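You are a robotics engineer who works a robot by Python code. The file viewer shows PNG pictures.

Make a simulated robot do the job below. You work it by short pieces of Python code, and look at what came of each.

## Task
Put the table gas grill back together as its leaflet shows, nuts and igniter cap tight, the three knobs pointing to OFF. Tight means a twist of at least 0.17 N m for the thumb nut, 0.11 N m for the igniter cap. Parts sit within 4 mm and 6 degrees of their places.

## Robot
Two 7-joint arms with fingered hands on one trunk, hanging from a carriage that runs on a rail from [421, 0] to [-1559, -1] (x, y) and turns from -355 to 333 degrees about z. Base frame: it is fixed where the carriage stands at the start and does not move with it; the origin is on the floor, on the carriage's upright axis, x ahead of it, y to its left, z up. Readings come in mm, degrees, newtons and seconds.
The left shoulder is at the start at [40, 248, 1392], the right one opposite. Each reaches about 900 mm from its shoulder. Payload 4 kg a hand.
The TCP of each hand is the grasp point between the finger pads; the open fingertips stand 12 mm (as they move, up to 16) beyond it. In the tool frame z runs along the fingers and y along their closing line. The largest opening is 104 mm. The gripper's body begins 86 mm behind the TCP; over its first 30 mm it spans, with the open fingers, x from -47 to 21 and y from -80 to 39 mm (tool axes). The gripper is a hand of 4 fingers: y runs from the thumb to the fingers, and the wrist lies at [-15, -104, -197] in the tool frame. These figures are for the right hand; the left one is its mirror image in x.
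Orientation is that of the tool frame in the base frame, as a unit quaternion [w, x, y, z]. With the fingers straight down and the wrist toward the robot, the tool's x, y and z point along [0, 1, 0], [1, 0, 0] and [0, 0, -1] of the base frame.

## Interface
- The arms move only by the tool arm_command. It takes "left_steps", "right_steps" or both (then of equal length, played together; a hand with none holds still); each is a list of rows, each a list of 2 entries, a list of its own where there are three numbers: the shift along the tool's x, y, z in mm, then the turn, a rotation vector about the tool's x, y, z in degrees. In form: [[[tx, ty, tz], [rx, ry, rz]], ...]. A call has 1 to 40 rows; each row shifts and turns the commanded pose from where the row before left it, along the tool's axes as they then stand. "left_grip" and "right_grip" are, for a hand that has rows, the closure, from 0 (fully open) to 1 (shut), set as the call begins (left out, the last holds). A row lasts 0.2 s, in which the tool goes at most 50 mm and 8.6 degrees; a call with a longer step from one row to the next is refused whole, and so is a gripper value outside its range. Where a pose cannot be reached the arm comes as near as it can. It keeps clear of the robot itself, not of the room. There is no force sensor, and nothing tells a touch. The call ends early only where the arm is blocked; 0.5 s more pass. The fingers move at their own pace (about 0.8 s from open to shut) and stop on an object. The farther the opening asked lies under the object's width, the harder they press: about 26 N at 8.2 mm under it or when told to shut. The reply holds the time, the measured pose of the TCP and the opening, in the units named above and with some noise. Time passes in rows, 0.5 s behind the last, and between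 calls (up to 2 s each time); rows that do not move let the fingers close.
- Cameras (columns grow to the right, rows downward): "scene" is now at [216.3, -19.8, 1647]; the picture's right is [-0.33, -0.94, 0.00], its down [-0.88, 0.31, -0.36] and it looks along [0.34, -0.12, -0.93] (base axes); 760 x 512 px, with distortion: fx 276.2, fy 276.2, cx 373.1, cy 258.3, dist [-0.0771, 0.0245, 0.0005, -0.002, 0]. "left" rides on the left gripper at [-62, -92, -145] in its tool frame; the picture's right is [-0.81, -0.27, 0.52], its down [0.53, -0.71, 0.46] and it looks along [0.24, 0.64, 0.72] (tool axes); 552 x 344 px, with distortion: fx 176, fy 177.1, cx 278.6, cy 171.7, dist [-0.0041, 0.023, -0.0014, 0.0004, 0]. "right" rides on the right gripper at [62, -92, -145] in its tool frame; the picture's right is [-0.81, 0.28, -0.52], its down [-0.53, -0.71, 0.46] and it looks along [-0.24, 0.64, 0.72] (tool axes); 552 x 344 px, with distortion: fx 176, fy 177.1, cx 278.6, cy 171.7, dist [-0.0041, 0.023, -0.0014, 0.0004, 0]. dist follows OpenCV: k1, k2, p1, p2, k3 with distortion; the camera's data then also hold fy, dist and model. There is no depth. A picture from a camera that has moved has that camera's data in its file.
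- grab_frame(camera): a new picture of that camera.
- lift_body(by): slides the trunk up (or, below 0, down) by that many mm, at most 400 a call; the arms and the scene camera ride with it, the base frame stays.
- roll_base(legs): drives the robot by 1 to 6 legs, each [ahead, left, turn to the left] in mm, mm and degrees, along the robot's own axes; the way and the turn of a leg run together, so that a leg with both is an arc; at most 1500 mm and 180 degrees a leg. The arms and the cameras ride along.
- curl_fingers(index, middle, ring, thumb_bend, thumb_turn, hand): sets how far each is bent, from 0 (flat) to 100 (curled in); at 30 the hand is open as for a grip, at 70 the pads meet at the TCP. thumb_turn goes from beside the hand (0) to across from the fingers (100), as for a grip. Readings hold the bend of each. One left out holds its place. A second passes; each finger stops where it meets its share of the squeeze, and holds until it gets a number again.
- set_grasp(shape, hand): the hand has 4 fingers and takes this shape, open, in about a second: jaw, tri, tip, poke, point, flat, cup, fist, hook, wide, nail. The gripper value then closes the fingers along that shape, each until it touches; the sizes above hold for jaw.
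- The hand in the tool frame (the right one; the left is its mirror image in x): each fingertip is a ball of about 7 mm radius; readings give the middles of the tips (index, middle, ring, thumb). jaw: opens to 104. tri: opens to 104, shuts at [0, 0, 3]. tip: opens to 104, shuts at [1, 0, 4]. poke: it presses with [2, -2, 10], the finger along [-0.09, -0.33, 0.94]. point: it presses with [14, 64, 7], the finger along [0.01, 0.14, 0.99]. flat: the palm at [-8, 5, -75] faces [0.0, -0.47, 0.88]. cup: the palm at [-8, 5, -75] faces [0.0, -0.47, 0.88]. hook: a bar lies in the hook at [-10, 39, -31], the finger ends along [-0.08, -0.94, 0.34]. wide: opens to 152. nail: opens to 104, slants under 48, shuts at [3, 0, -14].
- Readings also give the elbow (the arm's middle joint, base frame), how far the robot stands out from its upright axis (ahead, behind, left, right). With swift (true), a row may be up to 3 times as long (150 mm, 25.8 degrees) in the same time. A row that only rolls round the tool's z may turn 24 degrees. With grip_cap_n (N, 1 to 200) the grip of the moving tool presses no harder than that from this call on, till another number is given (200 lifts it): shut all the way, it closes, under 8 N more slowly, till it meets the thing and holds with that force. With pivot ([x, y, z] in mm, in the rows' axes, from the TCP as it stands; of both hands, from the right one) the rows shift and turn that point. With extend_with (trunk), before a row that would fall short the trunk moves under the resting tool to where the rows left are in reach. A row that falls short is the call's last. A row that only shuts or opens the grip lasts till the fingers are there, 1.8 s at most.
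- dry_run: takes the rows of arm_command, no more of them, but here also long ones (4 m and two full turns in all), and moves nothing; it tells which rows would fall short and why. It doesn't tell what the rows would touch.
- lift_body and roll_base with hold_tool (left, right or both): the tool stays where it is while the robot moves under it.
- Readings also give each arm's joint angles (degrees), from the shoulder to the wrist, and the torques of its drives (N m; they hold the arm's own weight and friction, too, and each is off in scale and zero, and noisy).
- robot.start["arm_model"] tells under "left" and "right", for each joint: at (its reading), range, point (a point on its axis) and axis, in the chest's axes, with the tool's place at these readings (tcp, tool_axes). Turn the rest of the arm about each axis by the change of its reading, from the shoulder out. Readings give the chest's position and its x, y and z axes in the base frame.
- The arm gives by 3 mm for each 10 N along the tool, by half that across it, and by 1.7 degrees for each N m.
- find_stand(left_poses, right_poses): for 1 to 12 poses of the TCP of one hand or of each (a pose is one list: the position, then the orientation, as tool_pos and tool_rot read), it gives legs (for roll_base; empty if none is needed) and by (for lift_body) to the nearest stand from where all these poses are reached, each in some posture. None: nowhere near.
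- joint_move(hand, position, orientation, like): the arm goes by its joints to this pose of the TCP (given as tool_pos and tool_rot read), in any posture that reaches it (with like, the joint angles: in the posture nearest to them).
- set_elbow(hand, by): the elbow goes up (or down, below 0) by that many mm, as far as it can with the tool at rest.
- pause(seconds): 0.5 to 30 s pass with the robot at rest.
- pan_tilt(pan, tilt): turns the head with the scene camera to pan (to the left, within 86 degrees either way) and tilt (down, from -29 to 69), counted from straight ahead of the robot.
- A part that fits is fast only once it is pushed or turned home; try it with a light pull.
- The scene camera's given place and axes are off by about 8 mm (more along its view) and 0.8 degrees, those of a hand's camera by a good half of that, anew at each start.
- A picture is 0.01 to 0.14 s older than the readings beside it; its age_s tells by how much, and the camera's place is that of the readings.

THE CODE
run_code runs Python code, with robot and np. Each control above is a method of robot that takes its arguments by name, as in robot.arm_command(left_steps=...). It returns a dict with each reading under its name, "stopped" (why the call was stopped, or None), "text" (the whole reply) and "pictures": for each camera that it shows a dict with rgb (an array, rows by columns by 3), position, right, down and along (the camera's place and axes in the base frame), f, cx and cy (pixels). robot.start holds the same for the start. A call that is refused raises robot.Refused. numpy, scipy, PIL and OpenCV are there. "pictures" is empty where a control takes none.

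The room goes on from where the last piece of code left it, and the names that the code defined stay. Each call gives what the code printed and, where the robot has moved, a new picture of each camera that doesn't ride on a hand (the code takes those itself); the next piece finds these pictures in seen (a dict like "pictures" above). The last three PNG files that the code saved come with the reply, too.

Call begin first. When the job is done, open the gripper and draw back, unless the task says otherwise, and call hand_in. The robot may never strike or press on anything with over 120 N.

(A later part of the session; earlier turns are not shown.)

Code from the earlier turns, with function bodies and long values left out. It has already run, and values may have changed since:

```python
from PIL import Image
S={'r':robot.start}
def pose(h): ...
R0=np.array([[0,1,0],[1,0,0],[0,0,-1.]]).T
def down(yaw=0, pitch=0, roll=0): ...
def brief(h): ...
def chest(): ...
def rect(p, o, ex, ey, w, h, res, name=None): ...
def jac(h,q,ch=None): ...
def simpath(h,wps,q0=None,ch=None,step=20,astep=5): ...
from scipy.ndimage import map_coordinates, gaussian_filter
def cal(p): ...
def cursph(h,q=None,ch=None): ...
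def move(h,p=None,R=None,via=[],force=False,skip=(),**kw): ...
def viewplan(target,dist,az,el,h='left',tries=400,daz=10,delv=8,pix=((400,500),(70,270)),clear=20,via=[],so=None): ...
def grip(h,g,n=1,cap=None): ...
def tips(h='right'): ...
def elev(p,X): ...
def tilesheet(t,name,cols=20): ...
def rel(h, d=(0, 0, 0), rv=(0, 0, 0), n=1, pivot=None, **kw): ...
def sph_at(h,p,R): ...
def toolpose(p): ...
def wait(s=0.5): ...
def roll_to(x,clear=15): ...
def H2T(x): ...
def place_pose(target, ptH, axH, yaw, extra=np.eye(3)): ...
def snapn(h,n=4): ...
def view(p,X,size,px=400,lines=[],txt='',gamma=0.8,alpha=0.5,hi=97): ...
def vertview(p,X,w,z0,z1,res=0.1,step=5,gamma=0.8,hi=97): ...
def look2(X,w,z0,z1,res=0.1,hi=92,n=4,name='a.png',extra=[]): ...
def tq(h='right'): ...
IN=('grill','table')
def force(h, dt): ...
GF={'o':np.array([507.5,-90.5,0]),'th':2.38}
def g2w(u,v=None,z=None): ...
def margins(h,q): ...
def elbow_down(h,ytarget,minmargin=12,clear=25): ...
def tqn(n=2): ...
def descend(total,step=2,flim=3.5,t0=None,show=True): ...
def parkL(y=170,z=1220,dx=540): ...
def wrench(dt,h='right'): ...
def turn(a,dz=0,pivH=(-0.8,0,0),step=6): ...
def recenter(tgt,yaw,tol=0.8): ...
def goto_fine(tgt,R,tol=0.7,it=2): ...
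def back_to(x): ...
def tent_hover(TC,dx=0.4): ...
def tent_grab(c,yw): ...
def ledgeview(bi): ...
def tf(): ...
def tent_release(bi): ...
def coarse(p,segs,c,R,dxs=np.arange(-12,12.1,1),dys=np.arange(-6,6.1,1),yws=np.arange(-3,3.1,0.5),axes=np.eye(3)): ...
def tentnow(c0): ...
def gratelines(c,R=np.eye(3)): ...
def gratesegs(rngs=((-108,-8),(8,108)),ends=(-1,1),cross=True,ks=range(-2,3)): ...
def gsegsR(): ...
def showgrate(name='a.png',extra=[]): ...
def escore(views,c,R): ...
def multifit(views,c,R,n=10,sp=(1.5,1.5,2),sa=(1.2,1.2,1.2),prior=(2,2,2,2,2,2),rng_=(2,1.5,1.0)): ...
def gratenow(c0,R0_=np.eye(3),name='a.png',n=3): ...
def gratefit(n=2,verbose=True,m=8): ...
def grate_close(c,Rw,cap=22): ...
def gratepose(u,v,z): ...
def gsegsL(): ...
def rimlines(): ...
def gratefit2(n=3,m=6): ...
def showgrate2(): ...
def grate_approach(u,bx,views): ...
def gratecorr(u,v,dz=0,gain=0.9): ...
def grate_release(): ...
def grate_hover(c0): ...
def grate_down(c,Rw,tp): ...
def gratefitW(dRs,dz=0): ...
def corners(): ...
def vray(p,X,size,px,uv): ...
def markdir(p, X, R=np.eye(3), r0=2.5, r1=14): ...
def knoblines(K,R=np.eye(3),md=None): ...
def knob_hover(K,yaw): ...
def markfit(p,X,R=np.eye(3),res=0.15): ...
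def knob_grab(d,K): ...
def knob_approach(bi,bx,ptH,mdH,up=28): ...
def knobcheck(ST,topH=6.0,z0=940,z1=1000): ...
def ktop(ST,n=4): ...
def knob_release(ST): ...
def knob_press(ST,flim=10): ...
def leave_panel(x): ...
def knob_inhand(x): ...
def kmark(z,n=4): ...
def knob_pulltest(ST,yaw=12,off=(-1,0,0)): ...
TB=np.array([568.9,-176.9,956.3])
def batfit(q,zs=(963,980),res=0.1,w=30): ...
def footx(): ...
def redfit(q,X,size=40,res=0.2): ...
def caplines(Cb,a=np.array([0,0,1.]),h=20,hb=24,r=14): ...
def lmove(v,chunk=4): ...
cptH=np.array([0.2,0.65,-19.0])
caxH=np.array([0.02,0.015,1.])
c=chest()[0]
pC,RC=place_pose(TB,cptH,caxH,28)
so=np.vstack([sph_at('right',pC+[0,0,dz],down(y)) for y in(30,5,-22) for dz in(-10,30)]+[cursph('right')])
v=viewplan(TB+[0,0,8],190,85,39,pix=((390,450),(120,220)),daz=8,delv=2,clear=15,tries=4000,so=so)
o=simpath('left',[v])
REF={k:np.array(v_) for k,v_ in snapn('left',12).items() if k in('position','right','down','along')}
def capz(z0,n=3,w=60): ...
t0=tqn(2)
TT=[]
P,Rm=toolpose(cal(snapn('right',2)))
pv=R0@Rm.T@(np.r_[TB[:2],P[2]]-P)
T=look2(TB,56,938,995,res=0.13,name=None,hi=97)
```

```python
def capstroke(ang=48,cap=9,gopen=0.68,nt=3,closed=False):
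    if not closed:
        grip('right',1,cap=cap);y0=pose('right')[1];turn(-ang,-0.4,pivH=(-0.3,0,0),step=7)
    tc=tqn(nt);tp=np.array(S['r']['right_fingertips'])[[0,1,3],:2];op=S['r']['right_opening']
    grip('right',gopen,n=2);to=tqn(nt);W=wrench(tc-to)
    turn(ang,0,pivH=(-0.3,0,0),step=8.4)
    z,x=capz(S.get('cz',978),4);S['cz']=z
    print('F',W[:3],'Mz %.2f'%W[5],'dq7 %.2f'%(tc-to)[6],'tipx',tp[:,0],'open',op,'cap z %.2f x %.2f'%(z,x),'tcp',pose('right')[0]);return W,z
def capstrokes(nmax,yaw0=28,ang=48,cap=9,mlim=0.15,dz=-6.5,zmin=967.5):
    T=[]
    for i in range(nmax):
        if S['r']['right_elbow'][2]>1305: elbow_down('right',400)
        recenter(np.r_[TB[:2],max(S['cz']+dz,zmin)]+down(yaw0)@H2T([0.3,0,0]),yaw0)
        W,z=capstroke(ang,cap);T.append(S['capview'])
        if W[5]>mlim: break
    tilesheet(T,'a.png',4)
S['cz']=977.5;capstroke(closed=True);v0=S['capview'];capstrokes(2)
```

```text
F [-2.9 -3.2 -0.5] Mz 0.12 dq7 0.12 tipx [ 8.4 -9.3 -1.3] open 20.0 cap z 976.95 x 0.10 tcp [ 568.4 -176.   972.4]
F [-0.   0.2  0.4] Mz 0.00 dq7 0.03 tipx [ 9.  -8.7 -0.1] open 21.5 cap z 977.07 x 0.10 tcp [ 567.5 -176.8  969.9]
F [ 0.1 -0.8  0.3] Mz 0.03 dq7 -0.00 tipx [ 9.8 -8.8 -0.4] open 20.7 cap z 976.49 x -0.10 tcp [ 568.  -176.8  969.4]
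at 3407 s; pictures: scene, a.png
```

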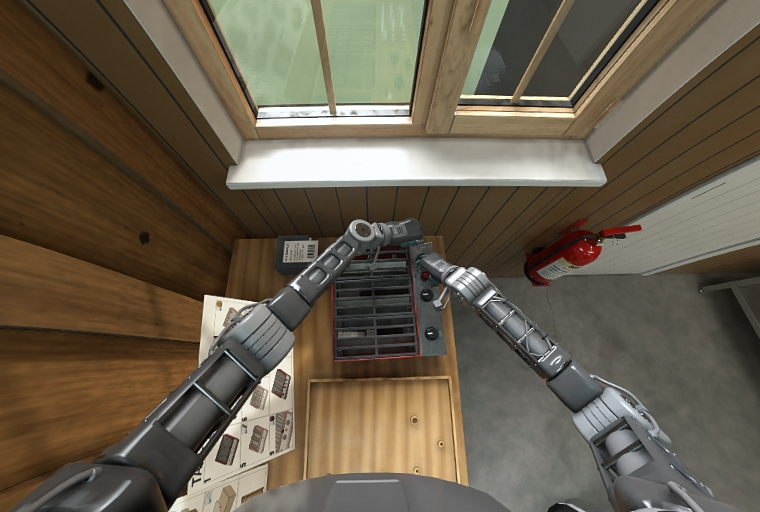

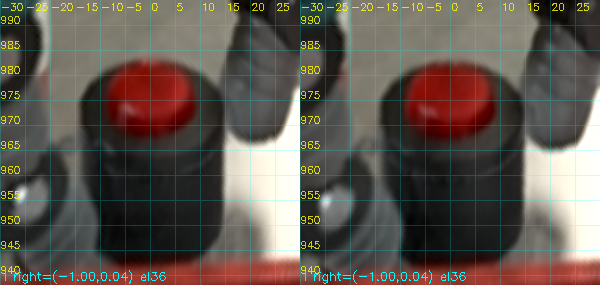

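```python
capstrokes(6,zmin=966.5,mlim=0.13)
```

```text
F [-2.2 -1.2 -0.2] Mz 0.05 dq7 0.08 tipx [ 8.8 -9.3  0.4] open 19.5 cap z 976.28 x 0.10 tcp [ 567.9 -177.5  968.9]
F [0.  0.9 0.2] Mz -0.02 dq7 -0.01 tipx [ 8.6 -8.9 -0.2] open 17.1 cap z 976.06 x -0.25 tcp [ 568.2 -178.5  969.5]
F [-1.6 -3.7  2. ] Mz 0.18 dq7 0.08 tipx [ 8.9 -9.5  0.3] open 19.8 cap z 976.13 x -0.20 tcp [ 569.4 -176.6  968.8]
at 3436 s; pictures: scene, a.png
```

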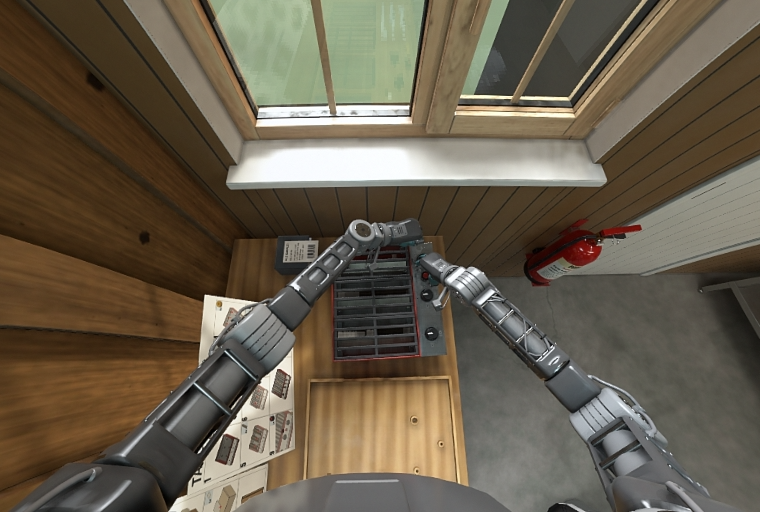

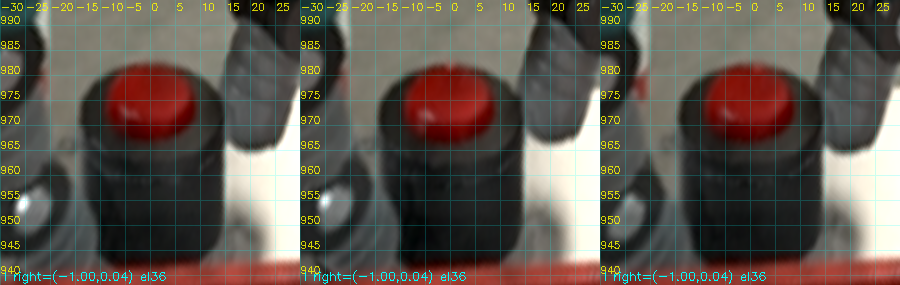

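```python
capstrokes(5,zmin=966.5,mlim=0.25,cap=10)
```

```text
F [-1.7 -3.   0.9] Mz 0.13 dq7 0.10 tipx [ 8.1 -9.2 -1.6] open 18.7 cap z 975.80 x -0.60 tcp [ 569.  -176.9  968.6]
F [-3.5 -2.5  1.3] Mz 0.18 dq7 0.14 tipx [ 9.6 -9.8 -0.9] open 18.3 cap z 975.35 x -0.50 tcp [ 569.1 -177.4  968.8]
F [-3.3 -2.3  0.5] Mz 0.03 dq7 0.10 tipx [ 9.  -9.7  0.1] open 19.7 cap z 975.28 x -0.80 tcp [ 570.2 -177.9  967.7]
F [-2.7 -3.2  1.1] Mz 0.15 dq7 0.15 tipx [ 9.5 -8.7  0.7] open 17.9 cap z 975.20 x -0.50 tcp [ 569.3 -176.7  967.6]
F [-1.9 -5.3  1.9] Mz 0.25 dq7 0.12 tipx [ 9.7 -9.2 -1.4] open 18.8 cap z 974.72 x -0.55 tcp [ 569.8 -177.7  967.8]
at 3483 s; pictures: scene, a.png
```

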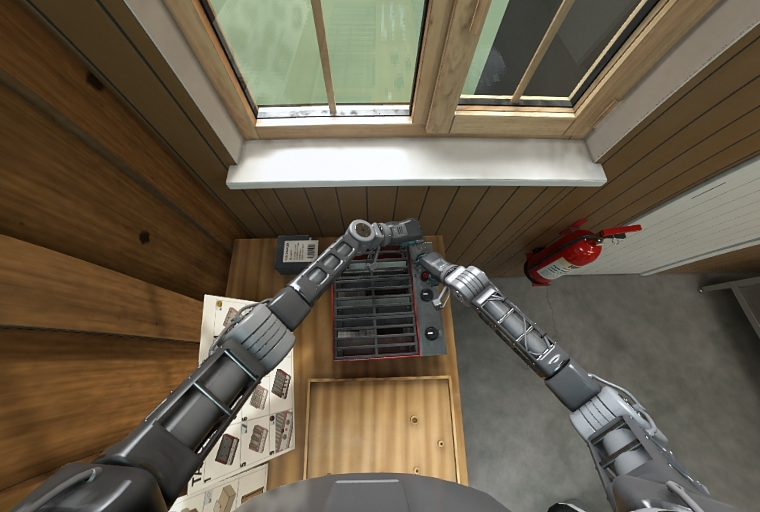

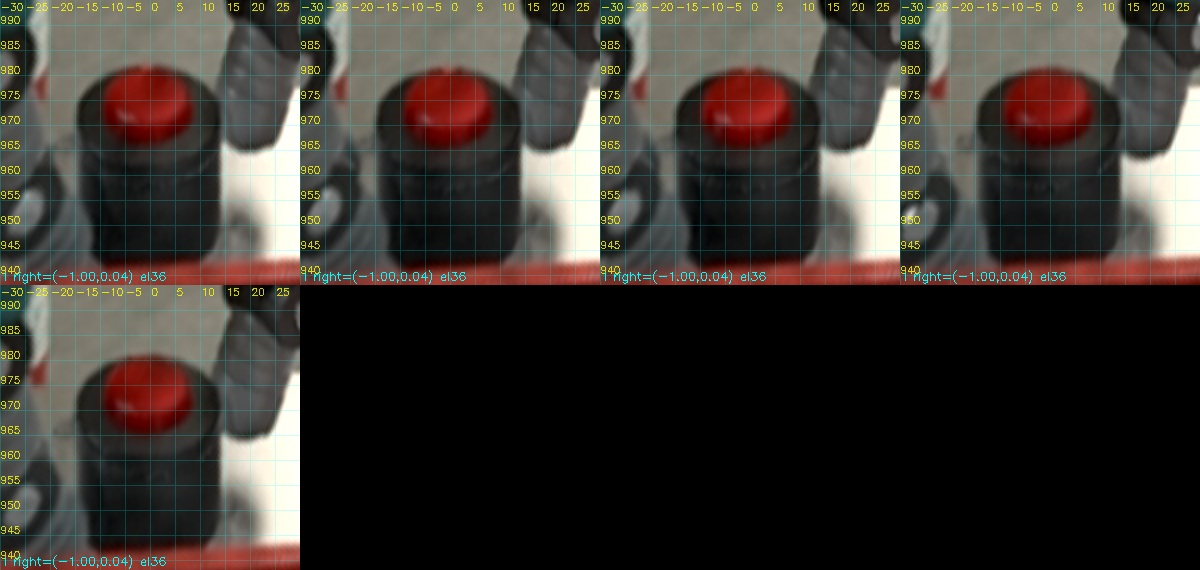

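```python
def capstrokes(nmax,yaw0=28,ang=48,cap=9,mlim=0.15,dz=-6.5,zmin=966.5,off=(-0.6,-0.7)):
    T=[]
    for i in range(nmax):
        if S['r']['right_elbow'][2]>1305: elbow_down('right',400)
        recenter(np.r_[TB[:2]+off,max(S['cz']+dz,zmin)]+down(yaw0)@H2T([0.3,0,0]),yaw0,tol=0.6)
        W,z=capstroke(ang,cap);T.append(S['capview'])
        if W[5]>mlim: break
    tilesheet(T,'a.png',4)
capstrokes(5,mlim=0.27,cap=10)
```

```text
F [-2.9 -2.2  1.4] Mz 0.17 dq7 0.14 tipx [ 8.5 -8.6 -0.7] open 20.4 cap z 974.51 x -0.55 tcp [ 569.3 -179.1  966.9]
F [-3.3 -1.9  0.8] Mz 0.17 dq7 0.11 tipx [ 8.3 -9.1  0.2] open 20.3 cap z 974.29 x -0.60 tcp [ 568.8 -176.8  967.2]
F [-3.7 -6.3  2.8] Mz 0.34 dq7 0.28 tipx [ 9.2 -8.5 -0.8] open 19.4 cap z 973.86 x -0.75 tcp [ 568.2 -179.4  967.1]
at 3511 s; pictures: scene, a.png
```

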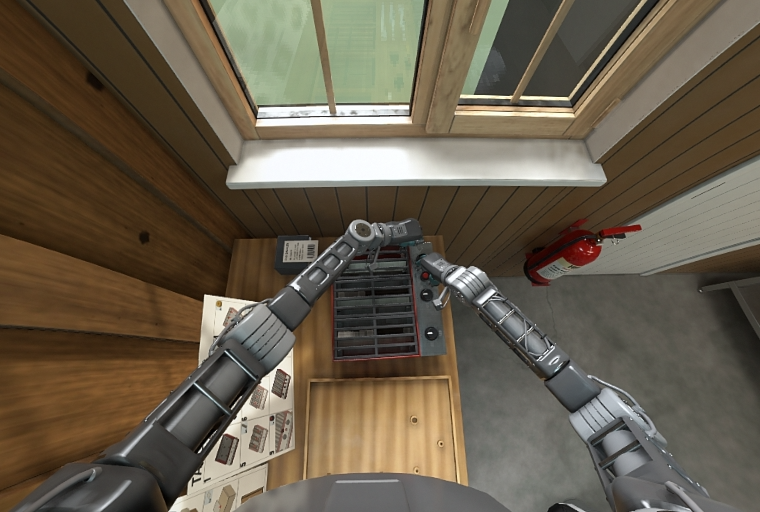

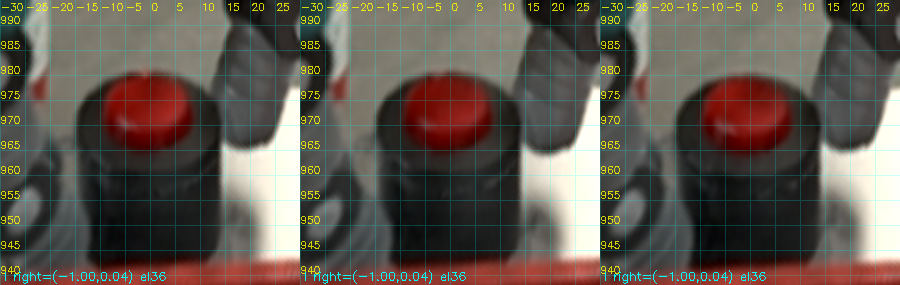

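```python
print([np.round(capz(974,6),2) for i in range(3)])
capstrokes(1,mlim=0.27,cap=10);print([np.round(capz(974,6),2) for i in range(3)])
capstrokes(1,mlim=0.27,cap=10);print([np.round(capz(974,6),2) for i in range(3)])
```

```text
[array([973.8,  -0.8]), array([973.9,  -0.8]), array([973.8,  -0.8])]
F [-2.6 -2.1  1.5] Mz 0.12 dq7 0.14 tipx [ 8.7 -9.3 -0.8] open 18.3 cap z 973.60 x -0.95 tcp [ 568.3 -179.9  966.8]
[array([973.6,  -0.9]), array([973.6,  -1. ]), array([973.6,  -1. ])]
F [-0.6 -0.8  0.4] Mz 0.06 dq7 0.12 tipx [ 9.2 -7.6 -1.5] open 16.5 cap z 973.33 x -0.90 tcp [ 568.9 -177.9  966.6]
[array([973.4,  -0.8]), array([973.4,  -0.9]), array([973.4,  -0.8])]
at 3531 s; pictures: scene, a.png
```

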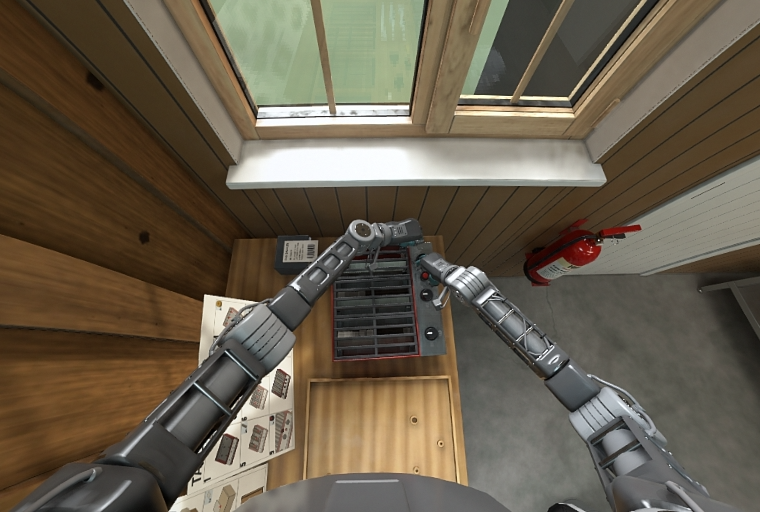

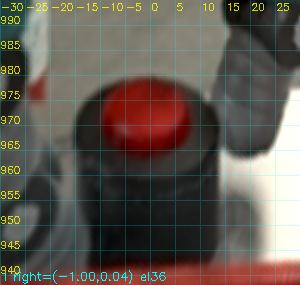

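```python
for i in range(4):
    capstrokes(1,mlim=0.27,cap=10,off=(-0.3,-0.5));print(np.round(np.mean([capz(974,6) for i in range(3)],0),2).tolist())
```

```text
F [-0.5 -3.6  0.2] Mz 0.29 dq7 0.20 tipx [ 9.6 -7.5 -2.6] open 17.7 cap z 973.24 x -0.65 tcp [ 570.1 -177.4  966.8]
[973.32, -0.65]
F [ -2.1 -10.1   2.2] Mz 0.59 dq7 0.38 tipx [ 9.3 -9.  -5.3] open 17.3 cap z 973.35 x -0.75 tcp [ 568.5 -178.8  967. ]
[973.35, -0.75]
F [ -3.9 -10.1   1.5] Mz 0.52 dq7 0.42 tipx [ 8.4 -9.4 -5.1] open 16.4 cap z 973.17 x -0.45 tcp [ 568.5 -176.9  966.3]
[973.25, -0.45]
F [-1.3 -9.7  2.2] Mz 0.56 dq7 0.41 tipx [ 8.4 -7.4 -4.3] open 16.3 cap z 973.27 x -1.25 tcp [ 569.2 -179.9  965.2]
[973.35, -1.25]
at 3570 s; pictures: scene, a.png
```

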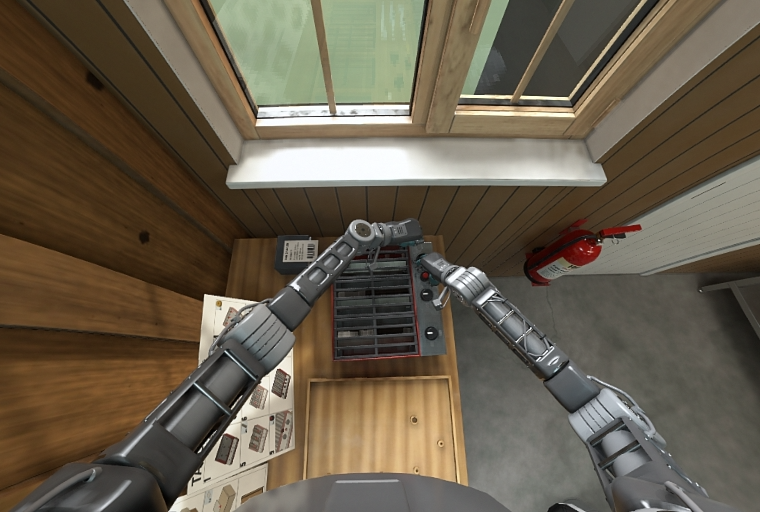

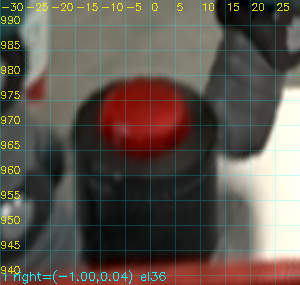

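```python
recenter(np.r_[TB[:2]+[0.3,-0.3],966.8]+down(28)@H2T([0.3,-0.5,0]),28,tol=0.5)
grip('right',1,cap=10);grip('right',1,cap=16);turn(-44,-0.2,pivH=(-0.3,0.5,0),step=7);tc=tqn(3);tips();qc=np.array(S['r']['right_joint angles']);P,Rm=pose('right')
grip('right',0.68,n=2);to=tqn(3);dt=tc-to;print('dt',dt.round(2).tolist(),'wrench',wrench(dt))
Pj,Rj,pts,J=jac('right',S['r']['right_joint angles']);A=(J[3:,4:7]/200).T;Mw=-np.linalg.solve(A,dt[4:7]);r=(Pj-pts[5])/1000;print('wrist moment',Mw.round(2).tolist(),'lever',r.round(3).tolist())
Fx=Mw[1]/r[2];Fy=-Mw[0]/r[2];print('side force %.1f %.1f'%(Fx,Fy),'twist %.2f'%(Mw[2]-(r[0]*Fy-r[1]*Fx)))
turn(30,0,pivH=(-0.3,0.5,0),step=8.4);print(np.round(np.mean([capz(974,6) for i in range(3)],0),2).tolist())
```

```text
tri open 13.1 bend [65.0, 71.0, 100.0, 59.0, 100.0] tips [[7.9, 11.9, 4.9], [-9.8, 6.7, 1.6], [-25.4, -5.7, -65.9], [-5.4, -20.0, 3.0]]
dt [1.27, -4.06, -2.64, 1.5, 0.59, 0.58, 0.39] wrench [-0.9 -7.5 -1.1  0.6 -0.1  0.6]
wrist moment [-0.79, 0.23, -0.13] lever [0.105, -0.014, -0.197]
side force -1.2 -4.0 twist 0.30
[972.05, -0.48]
at 3580 s; pictures: scene
```

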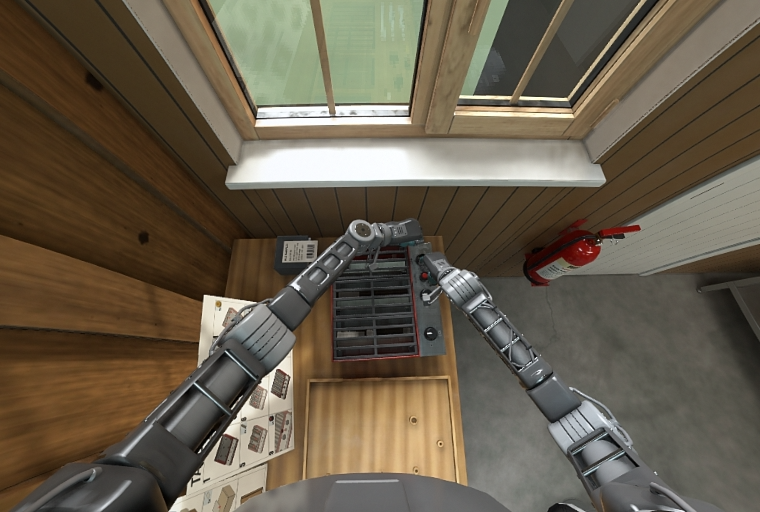

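```python
v1=S['capview'];rel('right',[0,0,40],n=5);wait();print(np.round(np.mean([capz(974,6) for i in range(3)],0),2).tolist());v2=S['capview']
p=snapn('left',8);print(np.array(p['position'])-REF['position'],np.array(p['along'])-REF['along'],S['r']['chest position'])
pl=cal(p);pr=cal(snapn('right',3));Cb=np.r_[TB[:2],948.6];L=caplines(Cb,h=21.3,hb=26,r=14.2)+knoblines(g2w(0,-88.9,972.6),md=92.4)+knoblines(g2w(116.4,-88.9,972.6),md=92.4)+[(np.array([g2w(-100,-46,980.5),g2w(170,-46,980.5)]),(0,255,255))]
tilesheet([v0,v1,v2],'a.png',3);tilesheet([view(q,Cb+[0,0,12],170,640,L,hi=98) for q in(pr,pl)],'b.png')
```

```text
[973.35, -0.2]
[ 0.5 -1.   0.5] [-0.  0. -0.] [108.6, -1.3, 1541.1]
at 3581 s; pictures: scene, a.png, b.png
```

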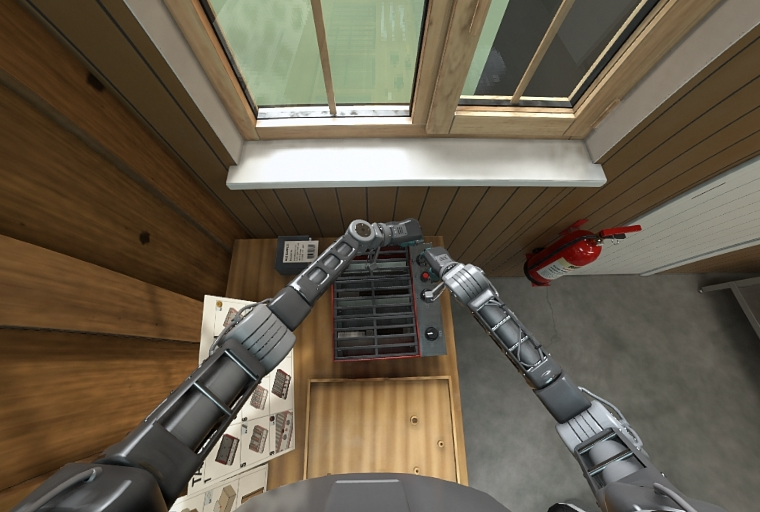

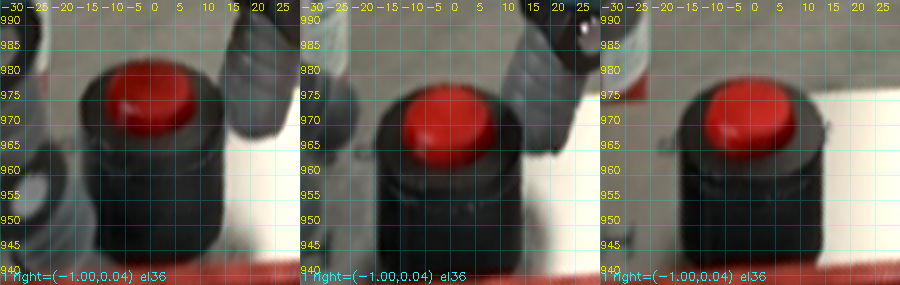

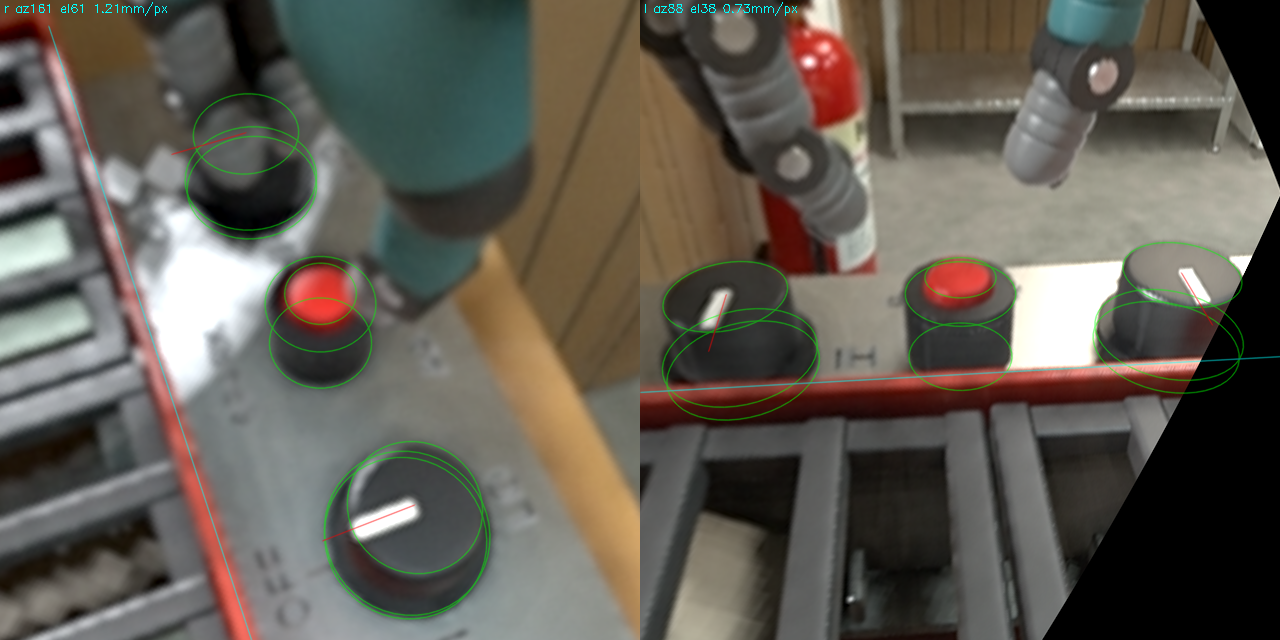

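```python
leave_panel(20);brief('left');brief('right')
FV=[]
for u in(-110,0,110):
    X=g2w(u,-60,1085);move('right',X+[40,-30,0],down(0),skip=('grill',),quiet=True);wait();FV.append(cal(snapn('right',3)))
T=[]
for q,bi in zip(FV,(-1,0,1)):
    K=g2w(116.4*bi,-88.9,972.8);a,Kn=markfit(q,K);print(bi,'mark %.1f'%(a-GF['th']-90),Kn-K)
    T.append(view(q,K,120,420,knoblines(K,md=GF['th']+90),hi=98))
tilesheet(T,'a.png',3)
Image.fromarray(FV[0]['rgb']).resize((1380,860),Image.BICUBIC).save('b.png')
```

```text
left t 3585.0 pos [ 683.4 -149.8 1088. ] yaw -82.0 z [0.299, -0.392, -0.87] open 0.0 q [45.1, 8.2, -70.2, 59.6, 101.1, -23.1, -76.0] elb [387.0, 262.2, 1313.2]
left t 3589.5 pos [ 647.5  169.4 1221.2] yaw -4.9 z [0.254, -0.028, -0.967] open 0.0 q [4.4, 12.9, -14.4, 121.4, 1.7, -71.6, 15.8] elb [206.0, 311.0, 1227.5]
chest [21.3, 0.1, 1540.4]
left t 3590.8 pos [ 561.   170.4 1219.4] yaw -5.0 z [0.257, -0.025, -0.966] open 0.0 q [4.5, 12.9, -14.5, 121.2, 1.6, -71.5, 15.8] elb [117.7, 312.6, 1225.7]
right t 3590.8 pos [ 461.1 -289.  1079.2] yaw -0.3 z [0.001, -0.004, -1.0] open 35.0 q [-10.2, 43.7, -17.3, 118.0, 15.6, -59.3, 36.6] elb [48.0, -469.1, 1296.9]
-1 mark 0.8 [ 0.9 -0.5  0. ]
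0 mark 0.7 [-0.1  0.4  0. ]
1 mark -5.7 [-0.3  0.2  0. ]
Traceback (most recent call last):
  File "code337", line 10, in <module>
    Image.fromarray(FV[0]['rgb']).resize((1380,860),Image.BICUBIC).save('b.png')
    ~~~~~~~~~~~~~~~^^^^^^^^^^^^^^
TypeError: Cannot handle this data type: (1, 1, 3), <f4
at 3596 s; pictures: scene, a.png
```

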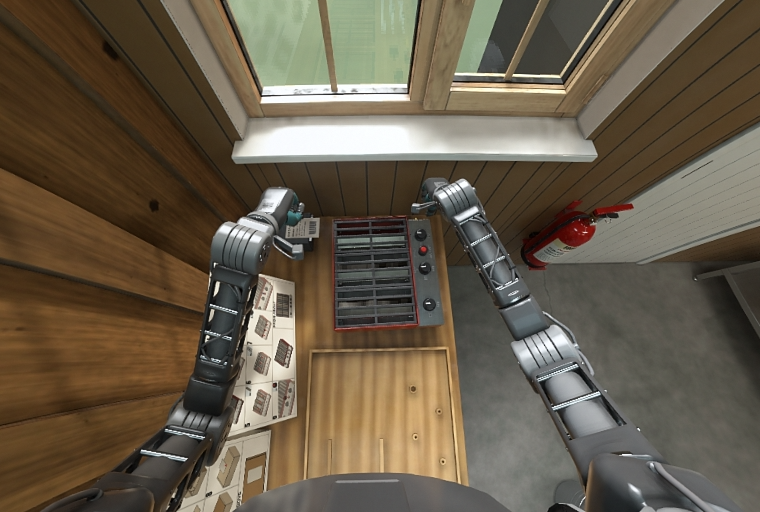

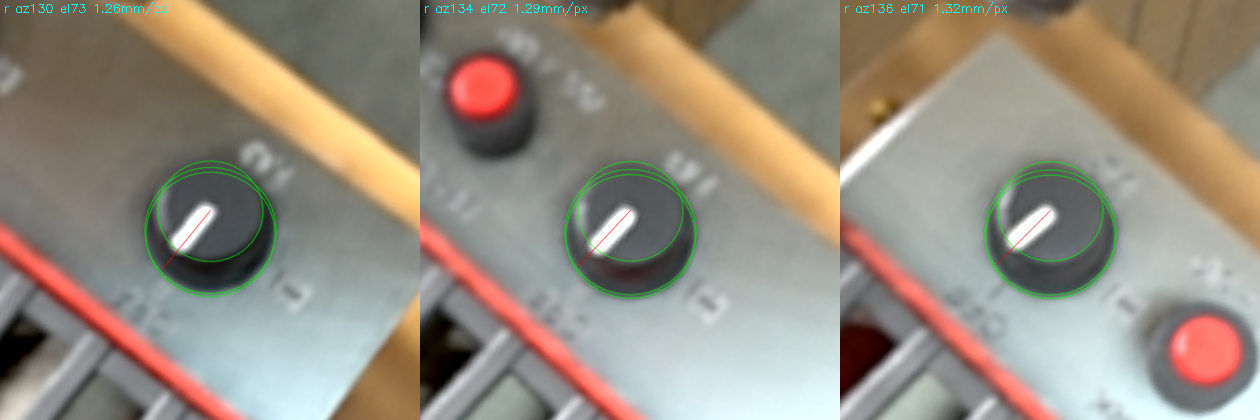

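```python
ST=g2w(116.4,-88.9,961);K=np.r_[ST[:2],972.8]
for q in FV+[pl]:
    try: print('%.1f'%(markfit(q,K)[0]-GF['th']-90),'%.1f'%(markdir(q,markfit(q,K)[1])-GF['th']-90))
    except Exception as e: print(e)
move('right',[480,-260,1090],down(0),skip=('grill',),quiet=True);elbow_down('right',440);roll_to(110);P,Ra=pose('left');lmove(([590,170,1200],Ra));roll_to(170)
G=np.r_[ST[:2],967.];move('right',G+[0,-10,100],down(10),skip=('grill',),quiet=True)
so=np.vstack([sph_at('right',G+[0,0,dz],down(y)) for y in(0,20) for dz in(0,40)]+[cursph('right')]);v=None
for az,dist in((88,180),(90,200),(100,200),(90,240)):
    v=viewplan(ST+[0,0,10],dist,az,36,pix=((390,450),(120,220)),daz=10,delv=4,clear=15,tries=3000,so=so)
    if v is not None: break
o=simpath('left',[v]);print(np.round(o[-1][0]),o[-1][1]);lmove(v);brief('left')
for i in range(3): print(ktop(ST))
pl=cal(snapn('left',6));pr=cal(snapn('right',4));print('%.1f'%(markfit(pr,K)[0]-GF['th']-90))
tilesheet([view(q,K-[0,0,8],80,500,knoblines(K,md=GF['th']+90),hi=98) for q in(pr,pl)],'a.png')
```

```text
-4.7 -4.5
-8.4 -7.9
-5.7 -5.6
-6.2 -5.7
chest [109.1, -0.9, 1541.0]
chest [170.2, -0.8, 1539.6]
no view 0
[ 42.  14. -81.  64.  16.  15.  -5.] [ 430.8  295.9 1303.2]
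left t 3607.6 pos [ 730.7 -135.8 1074.4] yaw -96.0 z [0.618, -0.476, -0.626] open 0.0 q [41.7, 14.1, -80.9, 64.1, 14.9, 14.9, -3.7] elb [430.7, 298.0, 1305.5]
top 972.8 971.7 mark -5.6
top 972.7 971.6 mark -5.6
top 972.7 971.6 mark -5.3
-5.2
at 3609 s; pictures: scene, a.png
```

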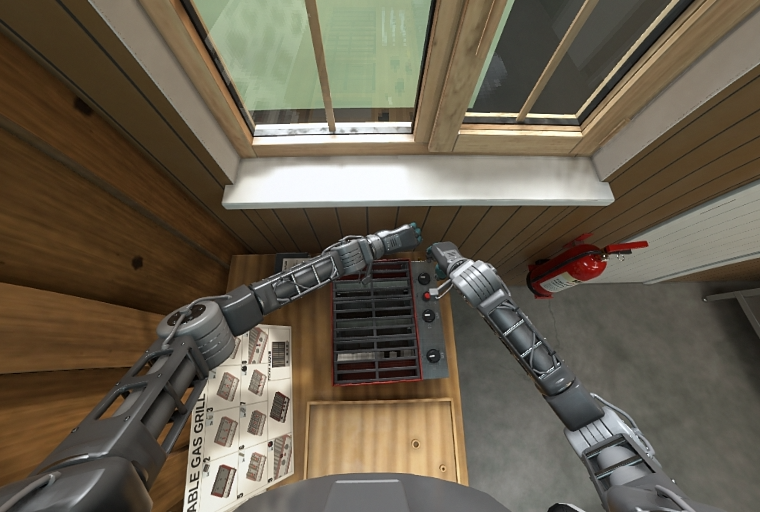

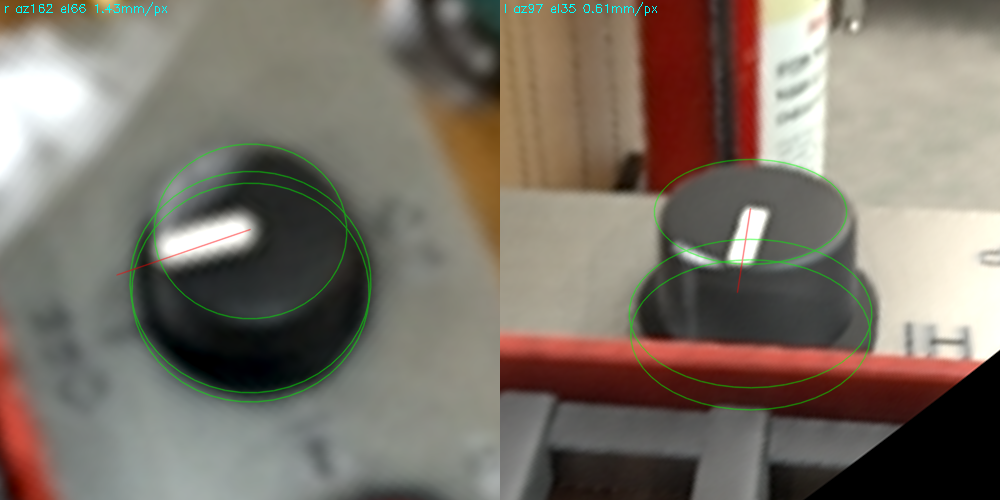

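```python
grip('right',0.63,n=3);tips();R=down(10);G=np.r_[ST[:2],973]+R@H2T([0.8,0,-5.8])+[-0.6,0,0]
move('right',G+[0,0,28],R,skip=IN,step=15,quiet=True);print(goto_fine(G+[0,0,28],R,tol=0.8,it=2))
rel('right',[0,0,-14],n=3);rel('right',[0,0,-1.5]);t0=tqn(2);dn,F=descend(12.5,3.2,3.5,t0);print(kmark(972.8,2))
T=look2(np.r_[ST[:2],968],110,940,1000,res=0.2,name=None);tilesheet(T,'a.png')
```

```text
tri open 38.4 bend [55.0, 56.0, 95.0, 55.0, 100.0] tips [[9.2, 26.0, 3.6], [-7.7, 26.4, 4.2], [-24.8, -6.7, -55.5], [0.5, -26.5, 2.9]]
[-0.6 -1.5 -1.4]
3:z975.7 F[-0.3 -0.1 -0.2] | 6:z972.6 F[-0.9 -0.4  0.8] | 10:z968.2 F[ 0.1 -0.1 -0.1] | 12:z966.2 F[-0.4 -0.4  0.3]
['top 972.6 mark -5.6', 'top 974.0 mark -4.5']
at 3619 s; pictures: scene, a.png
```

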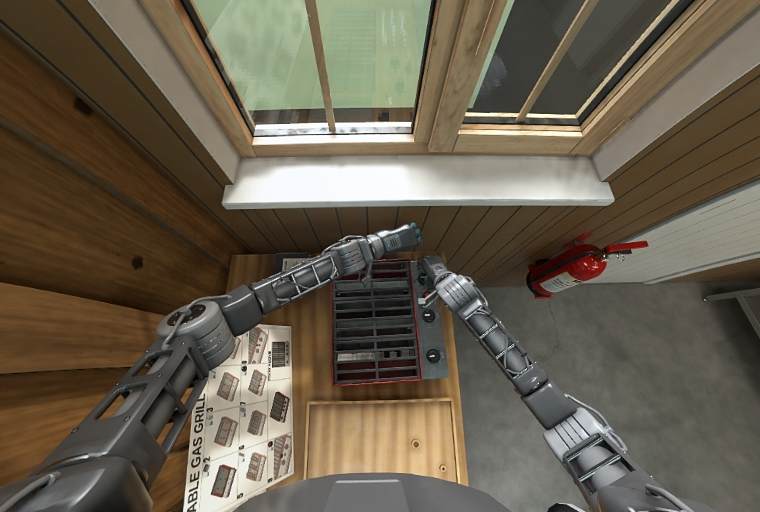

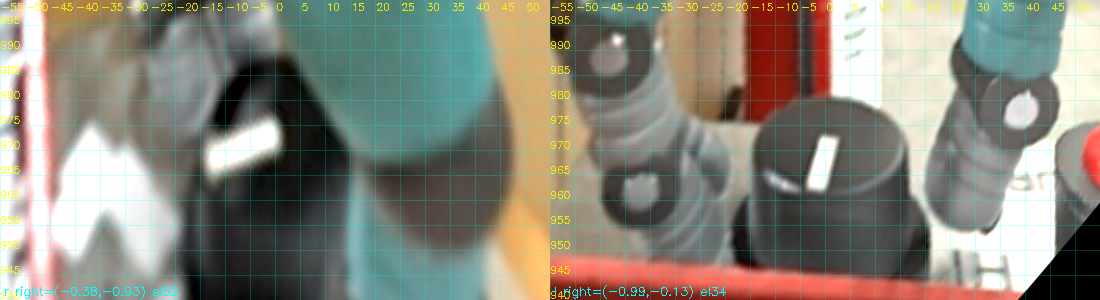

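```python
rel('right',[0,0,1]);grip('right',1,cap=5);grip('right',1,cap=8);tips();print(kmark(972.8,2));t0=tqn(2);tot=0
for i in range(6):
    turn(2,pivH=(-0.8,0,0));tot+=2;m=kmark(972.8,2);a=float(m[0].split()[-1]);print(tot,m,np.array(S['r']['right_fingertips'])[[0,1,3],0],S['r']['right_opening'],(tq()-t0).round(2).tolist())
    if a>-1.3: break
```

```text
tri open 26.0 bend [61.0, 61.0, 100.0, 59.0, 100.0] tips [[9.2, 18.3, 4.2], [-7.5, 18.4, 3.1], [-24.4, -6.4, -64.4], [-0.4, -21.9, 2.6]]
['top 972.7 mark -4.9', 'top 974.7 mark -2.9']
2 ['top 972.7 mark -5.0', 'top 973.7 mark -4.9'] [ 9.2 -9.1 -0.4] 25.4 [-0.55, 0.03, -0.45, -0.02, 0.05, 0.04, 0.05]
4 ['top 972.8 mark -3.4', 'top 973.8 mark -2.9'] [ 9.2 -9.  -0.4] 24.6 [-0.66, -0.15, 0.21, 0.06, 0.05, 0.09, -0.04]
6 ['top 972.9 mark -1.7', 'top 973.9 mark -1.1'] [ 8.7 -8.8 -0.4] 24.6 [0.21, 1.14, 0.24, 0.13, 0.02, 0.14, -0.09]
8 ['top 972.7 mark 0.3', 'top 974.0 mark 0.5'] [ 7.8 -8.9 -0.4] 25.0 [0.9, 1.81, 1.37, -0.13, -0.06, 0.29, -0.06]
at 3626 s; pictures: scene
```

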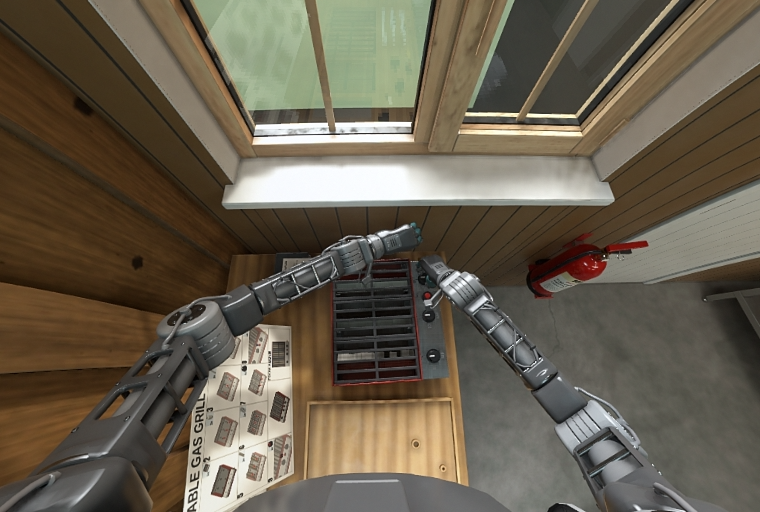

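```python
t0=tqn(3);up=0
for i in range(4):
    rel('right',[0,0,1.2]);up+=1.2;F=force('right',tqn(2)-t0);print(pose('right')[0],F,S['r']['right_opening'],kmark(973,3))
    if F[2]<-3: break
rel('right',[0,0,-up-0.5]);print(kmark(973,3))
```

```text
[ 625.9 -174.5  968.2] [ 1.6  1.3 -2.2] 24.8 ['top 972.7 mark 2.1', 'top 974.4 mark 5.9']
[ 626.9 -172.8  968.5] [ 1.6  0.  -3. ] 24.6 ['top 972.8 mark 1.8', 'top 973.2 mark 3.4']
['top 972.7 mark 2.5', 'top 973.1 mark 4.7']
at 3631 s; pictures: scene
```

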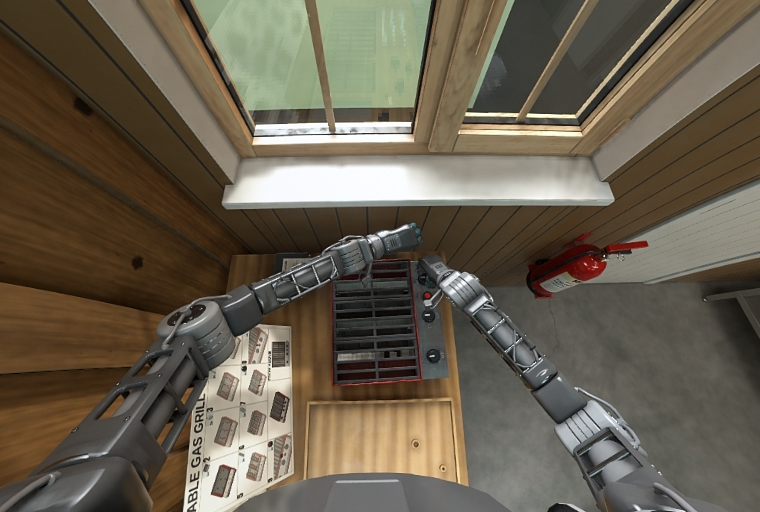

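```python
for i in range(6):
    turn(-1.3,pivH=(-0.8,0,0));m=kmark(972.8,3);a=float(m[0].split()[-1]);print(m,S['r']['right_opening'])
    if a<1.0: break
grip('right',0.66,n=3);print(kmark(972.8,3));rel('right',[0,0,40],n=5)
for i in range(2): print(ktop(ST))
pl=cal(snapn('left',6));pr=cal(snapn('right',4));print('%.1f'%(markfit(pr,K)[0]-GF['th']-90))
tilesheet([view(q,K-[0,0,8],110,500,knoblines(K,md=GF['th']+90),hi=98) for q in(pr,pl)],'a.png')
```

```text
['top 972.4 mark 2.3', 'top 974.1 mark 5.4'] 25.0
['top 972.6 mark 2.5', 'top 974.2 mark 4.0'] 25.9
['top 972.6 mark 1.0', 'top 974.3 mark 5.0'] 25.3
['top 972.7 mark -0.6', 'top 973.6 mark -0.5'] 25.3
['top 972.6 mark -0.6', 'top 974.8 mark 1.8']
top 972.8 971.7 mark -0.1
top 972.7 971.7 mark -0.8
-0.1
at 3639 s; pictures: scene, a.png
```

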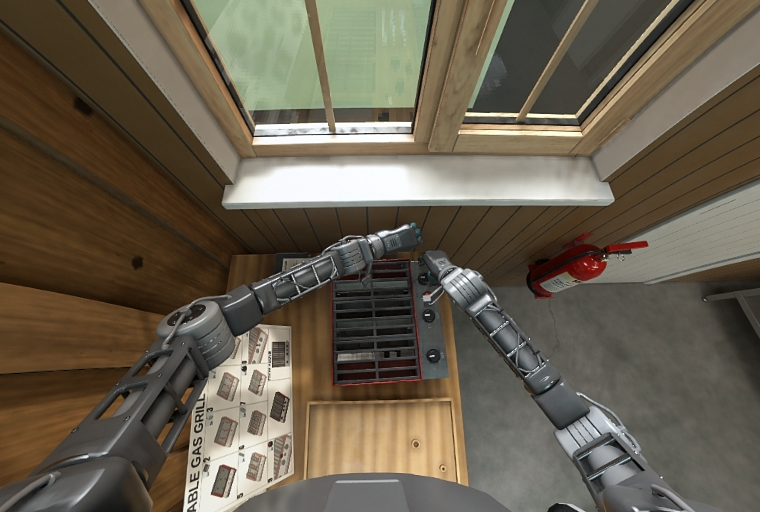

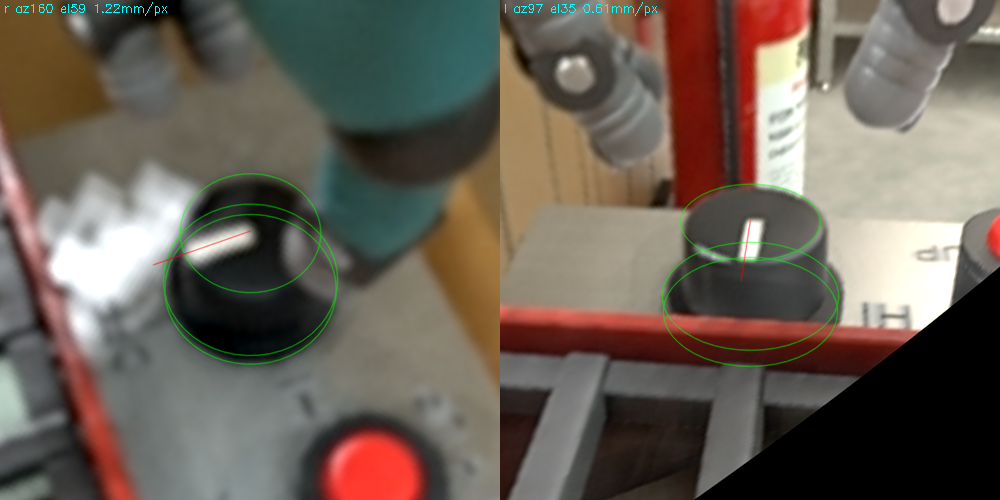

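```python
leave_panel(20);FV=[]
for u,v_ in((-60,-70),(60,-70),(90,40)):
    X=g2w(u,v_,1110);move('right',X+[60,-20,0],down(0),skip=('grill',),quiet=True);wait();FV.append(cal(snapn('right',3)))
for bi in(-1,0,1):
    K=g2w(116.4*bi,-88.9,972.8);out=[]
    for q in FV[:2]:
        try: a,Kn=markfit(q,K);out.append('%.1f'%(a-GF['th']-90))
        except Exception as e: out.append('?')
    print(bi,out)
move('right',[440,-330,1120],down(0),skip=('grill',),quiet=True);elbow_down('right',460)
Image.fromarray(np.clip(FV[2]['rgb'],0,255).astype(np.uint8)).resize((1380,860),Image.BICUBIC).save('a.png')
roll_to(-150);wait();ps=snapn('scene',4);im=np.clip(ps['rgb'],0,255).astype(np.uint8)
Image.fromarray(im[140:400,200:480]).resize((1260,1170),Image.BICUBIC).save('b.png')
```

```text
chest [91.5, -0.6, 1540.9]
left t 3648.2 pos [ 631.2  168.9 1220.3] yaw -5.1 z [0.259, -0.024, -0.966] open 0.0 q [4.8, 14.2, -15.3, 121.3, 1.9, -71.2, 17.2] elb [186.6, 321.2, 1229.6]
chest [19.2, 0.5, 1540.9]
-1 ['0.5', '?']
0 ['-0.3', '-0.2']
1 ['-6.4', '-0.1']
right elbow [-1.7, -457.3, 1295.7] planned [  -1.  -451.7 1293. ]
chest [-147.9, -1.8, 1540.6]
at 3662 s; pictures: scene, a.png, b.png
```

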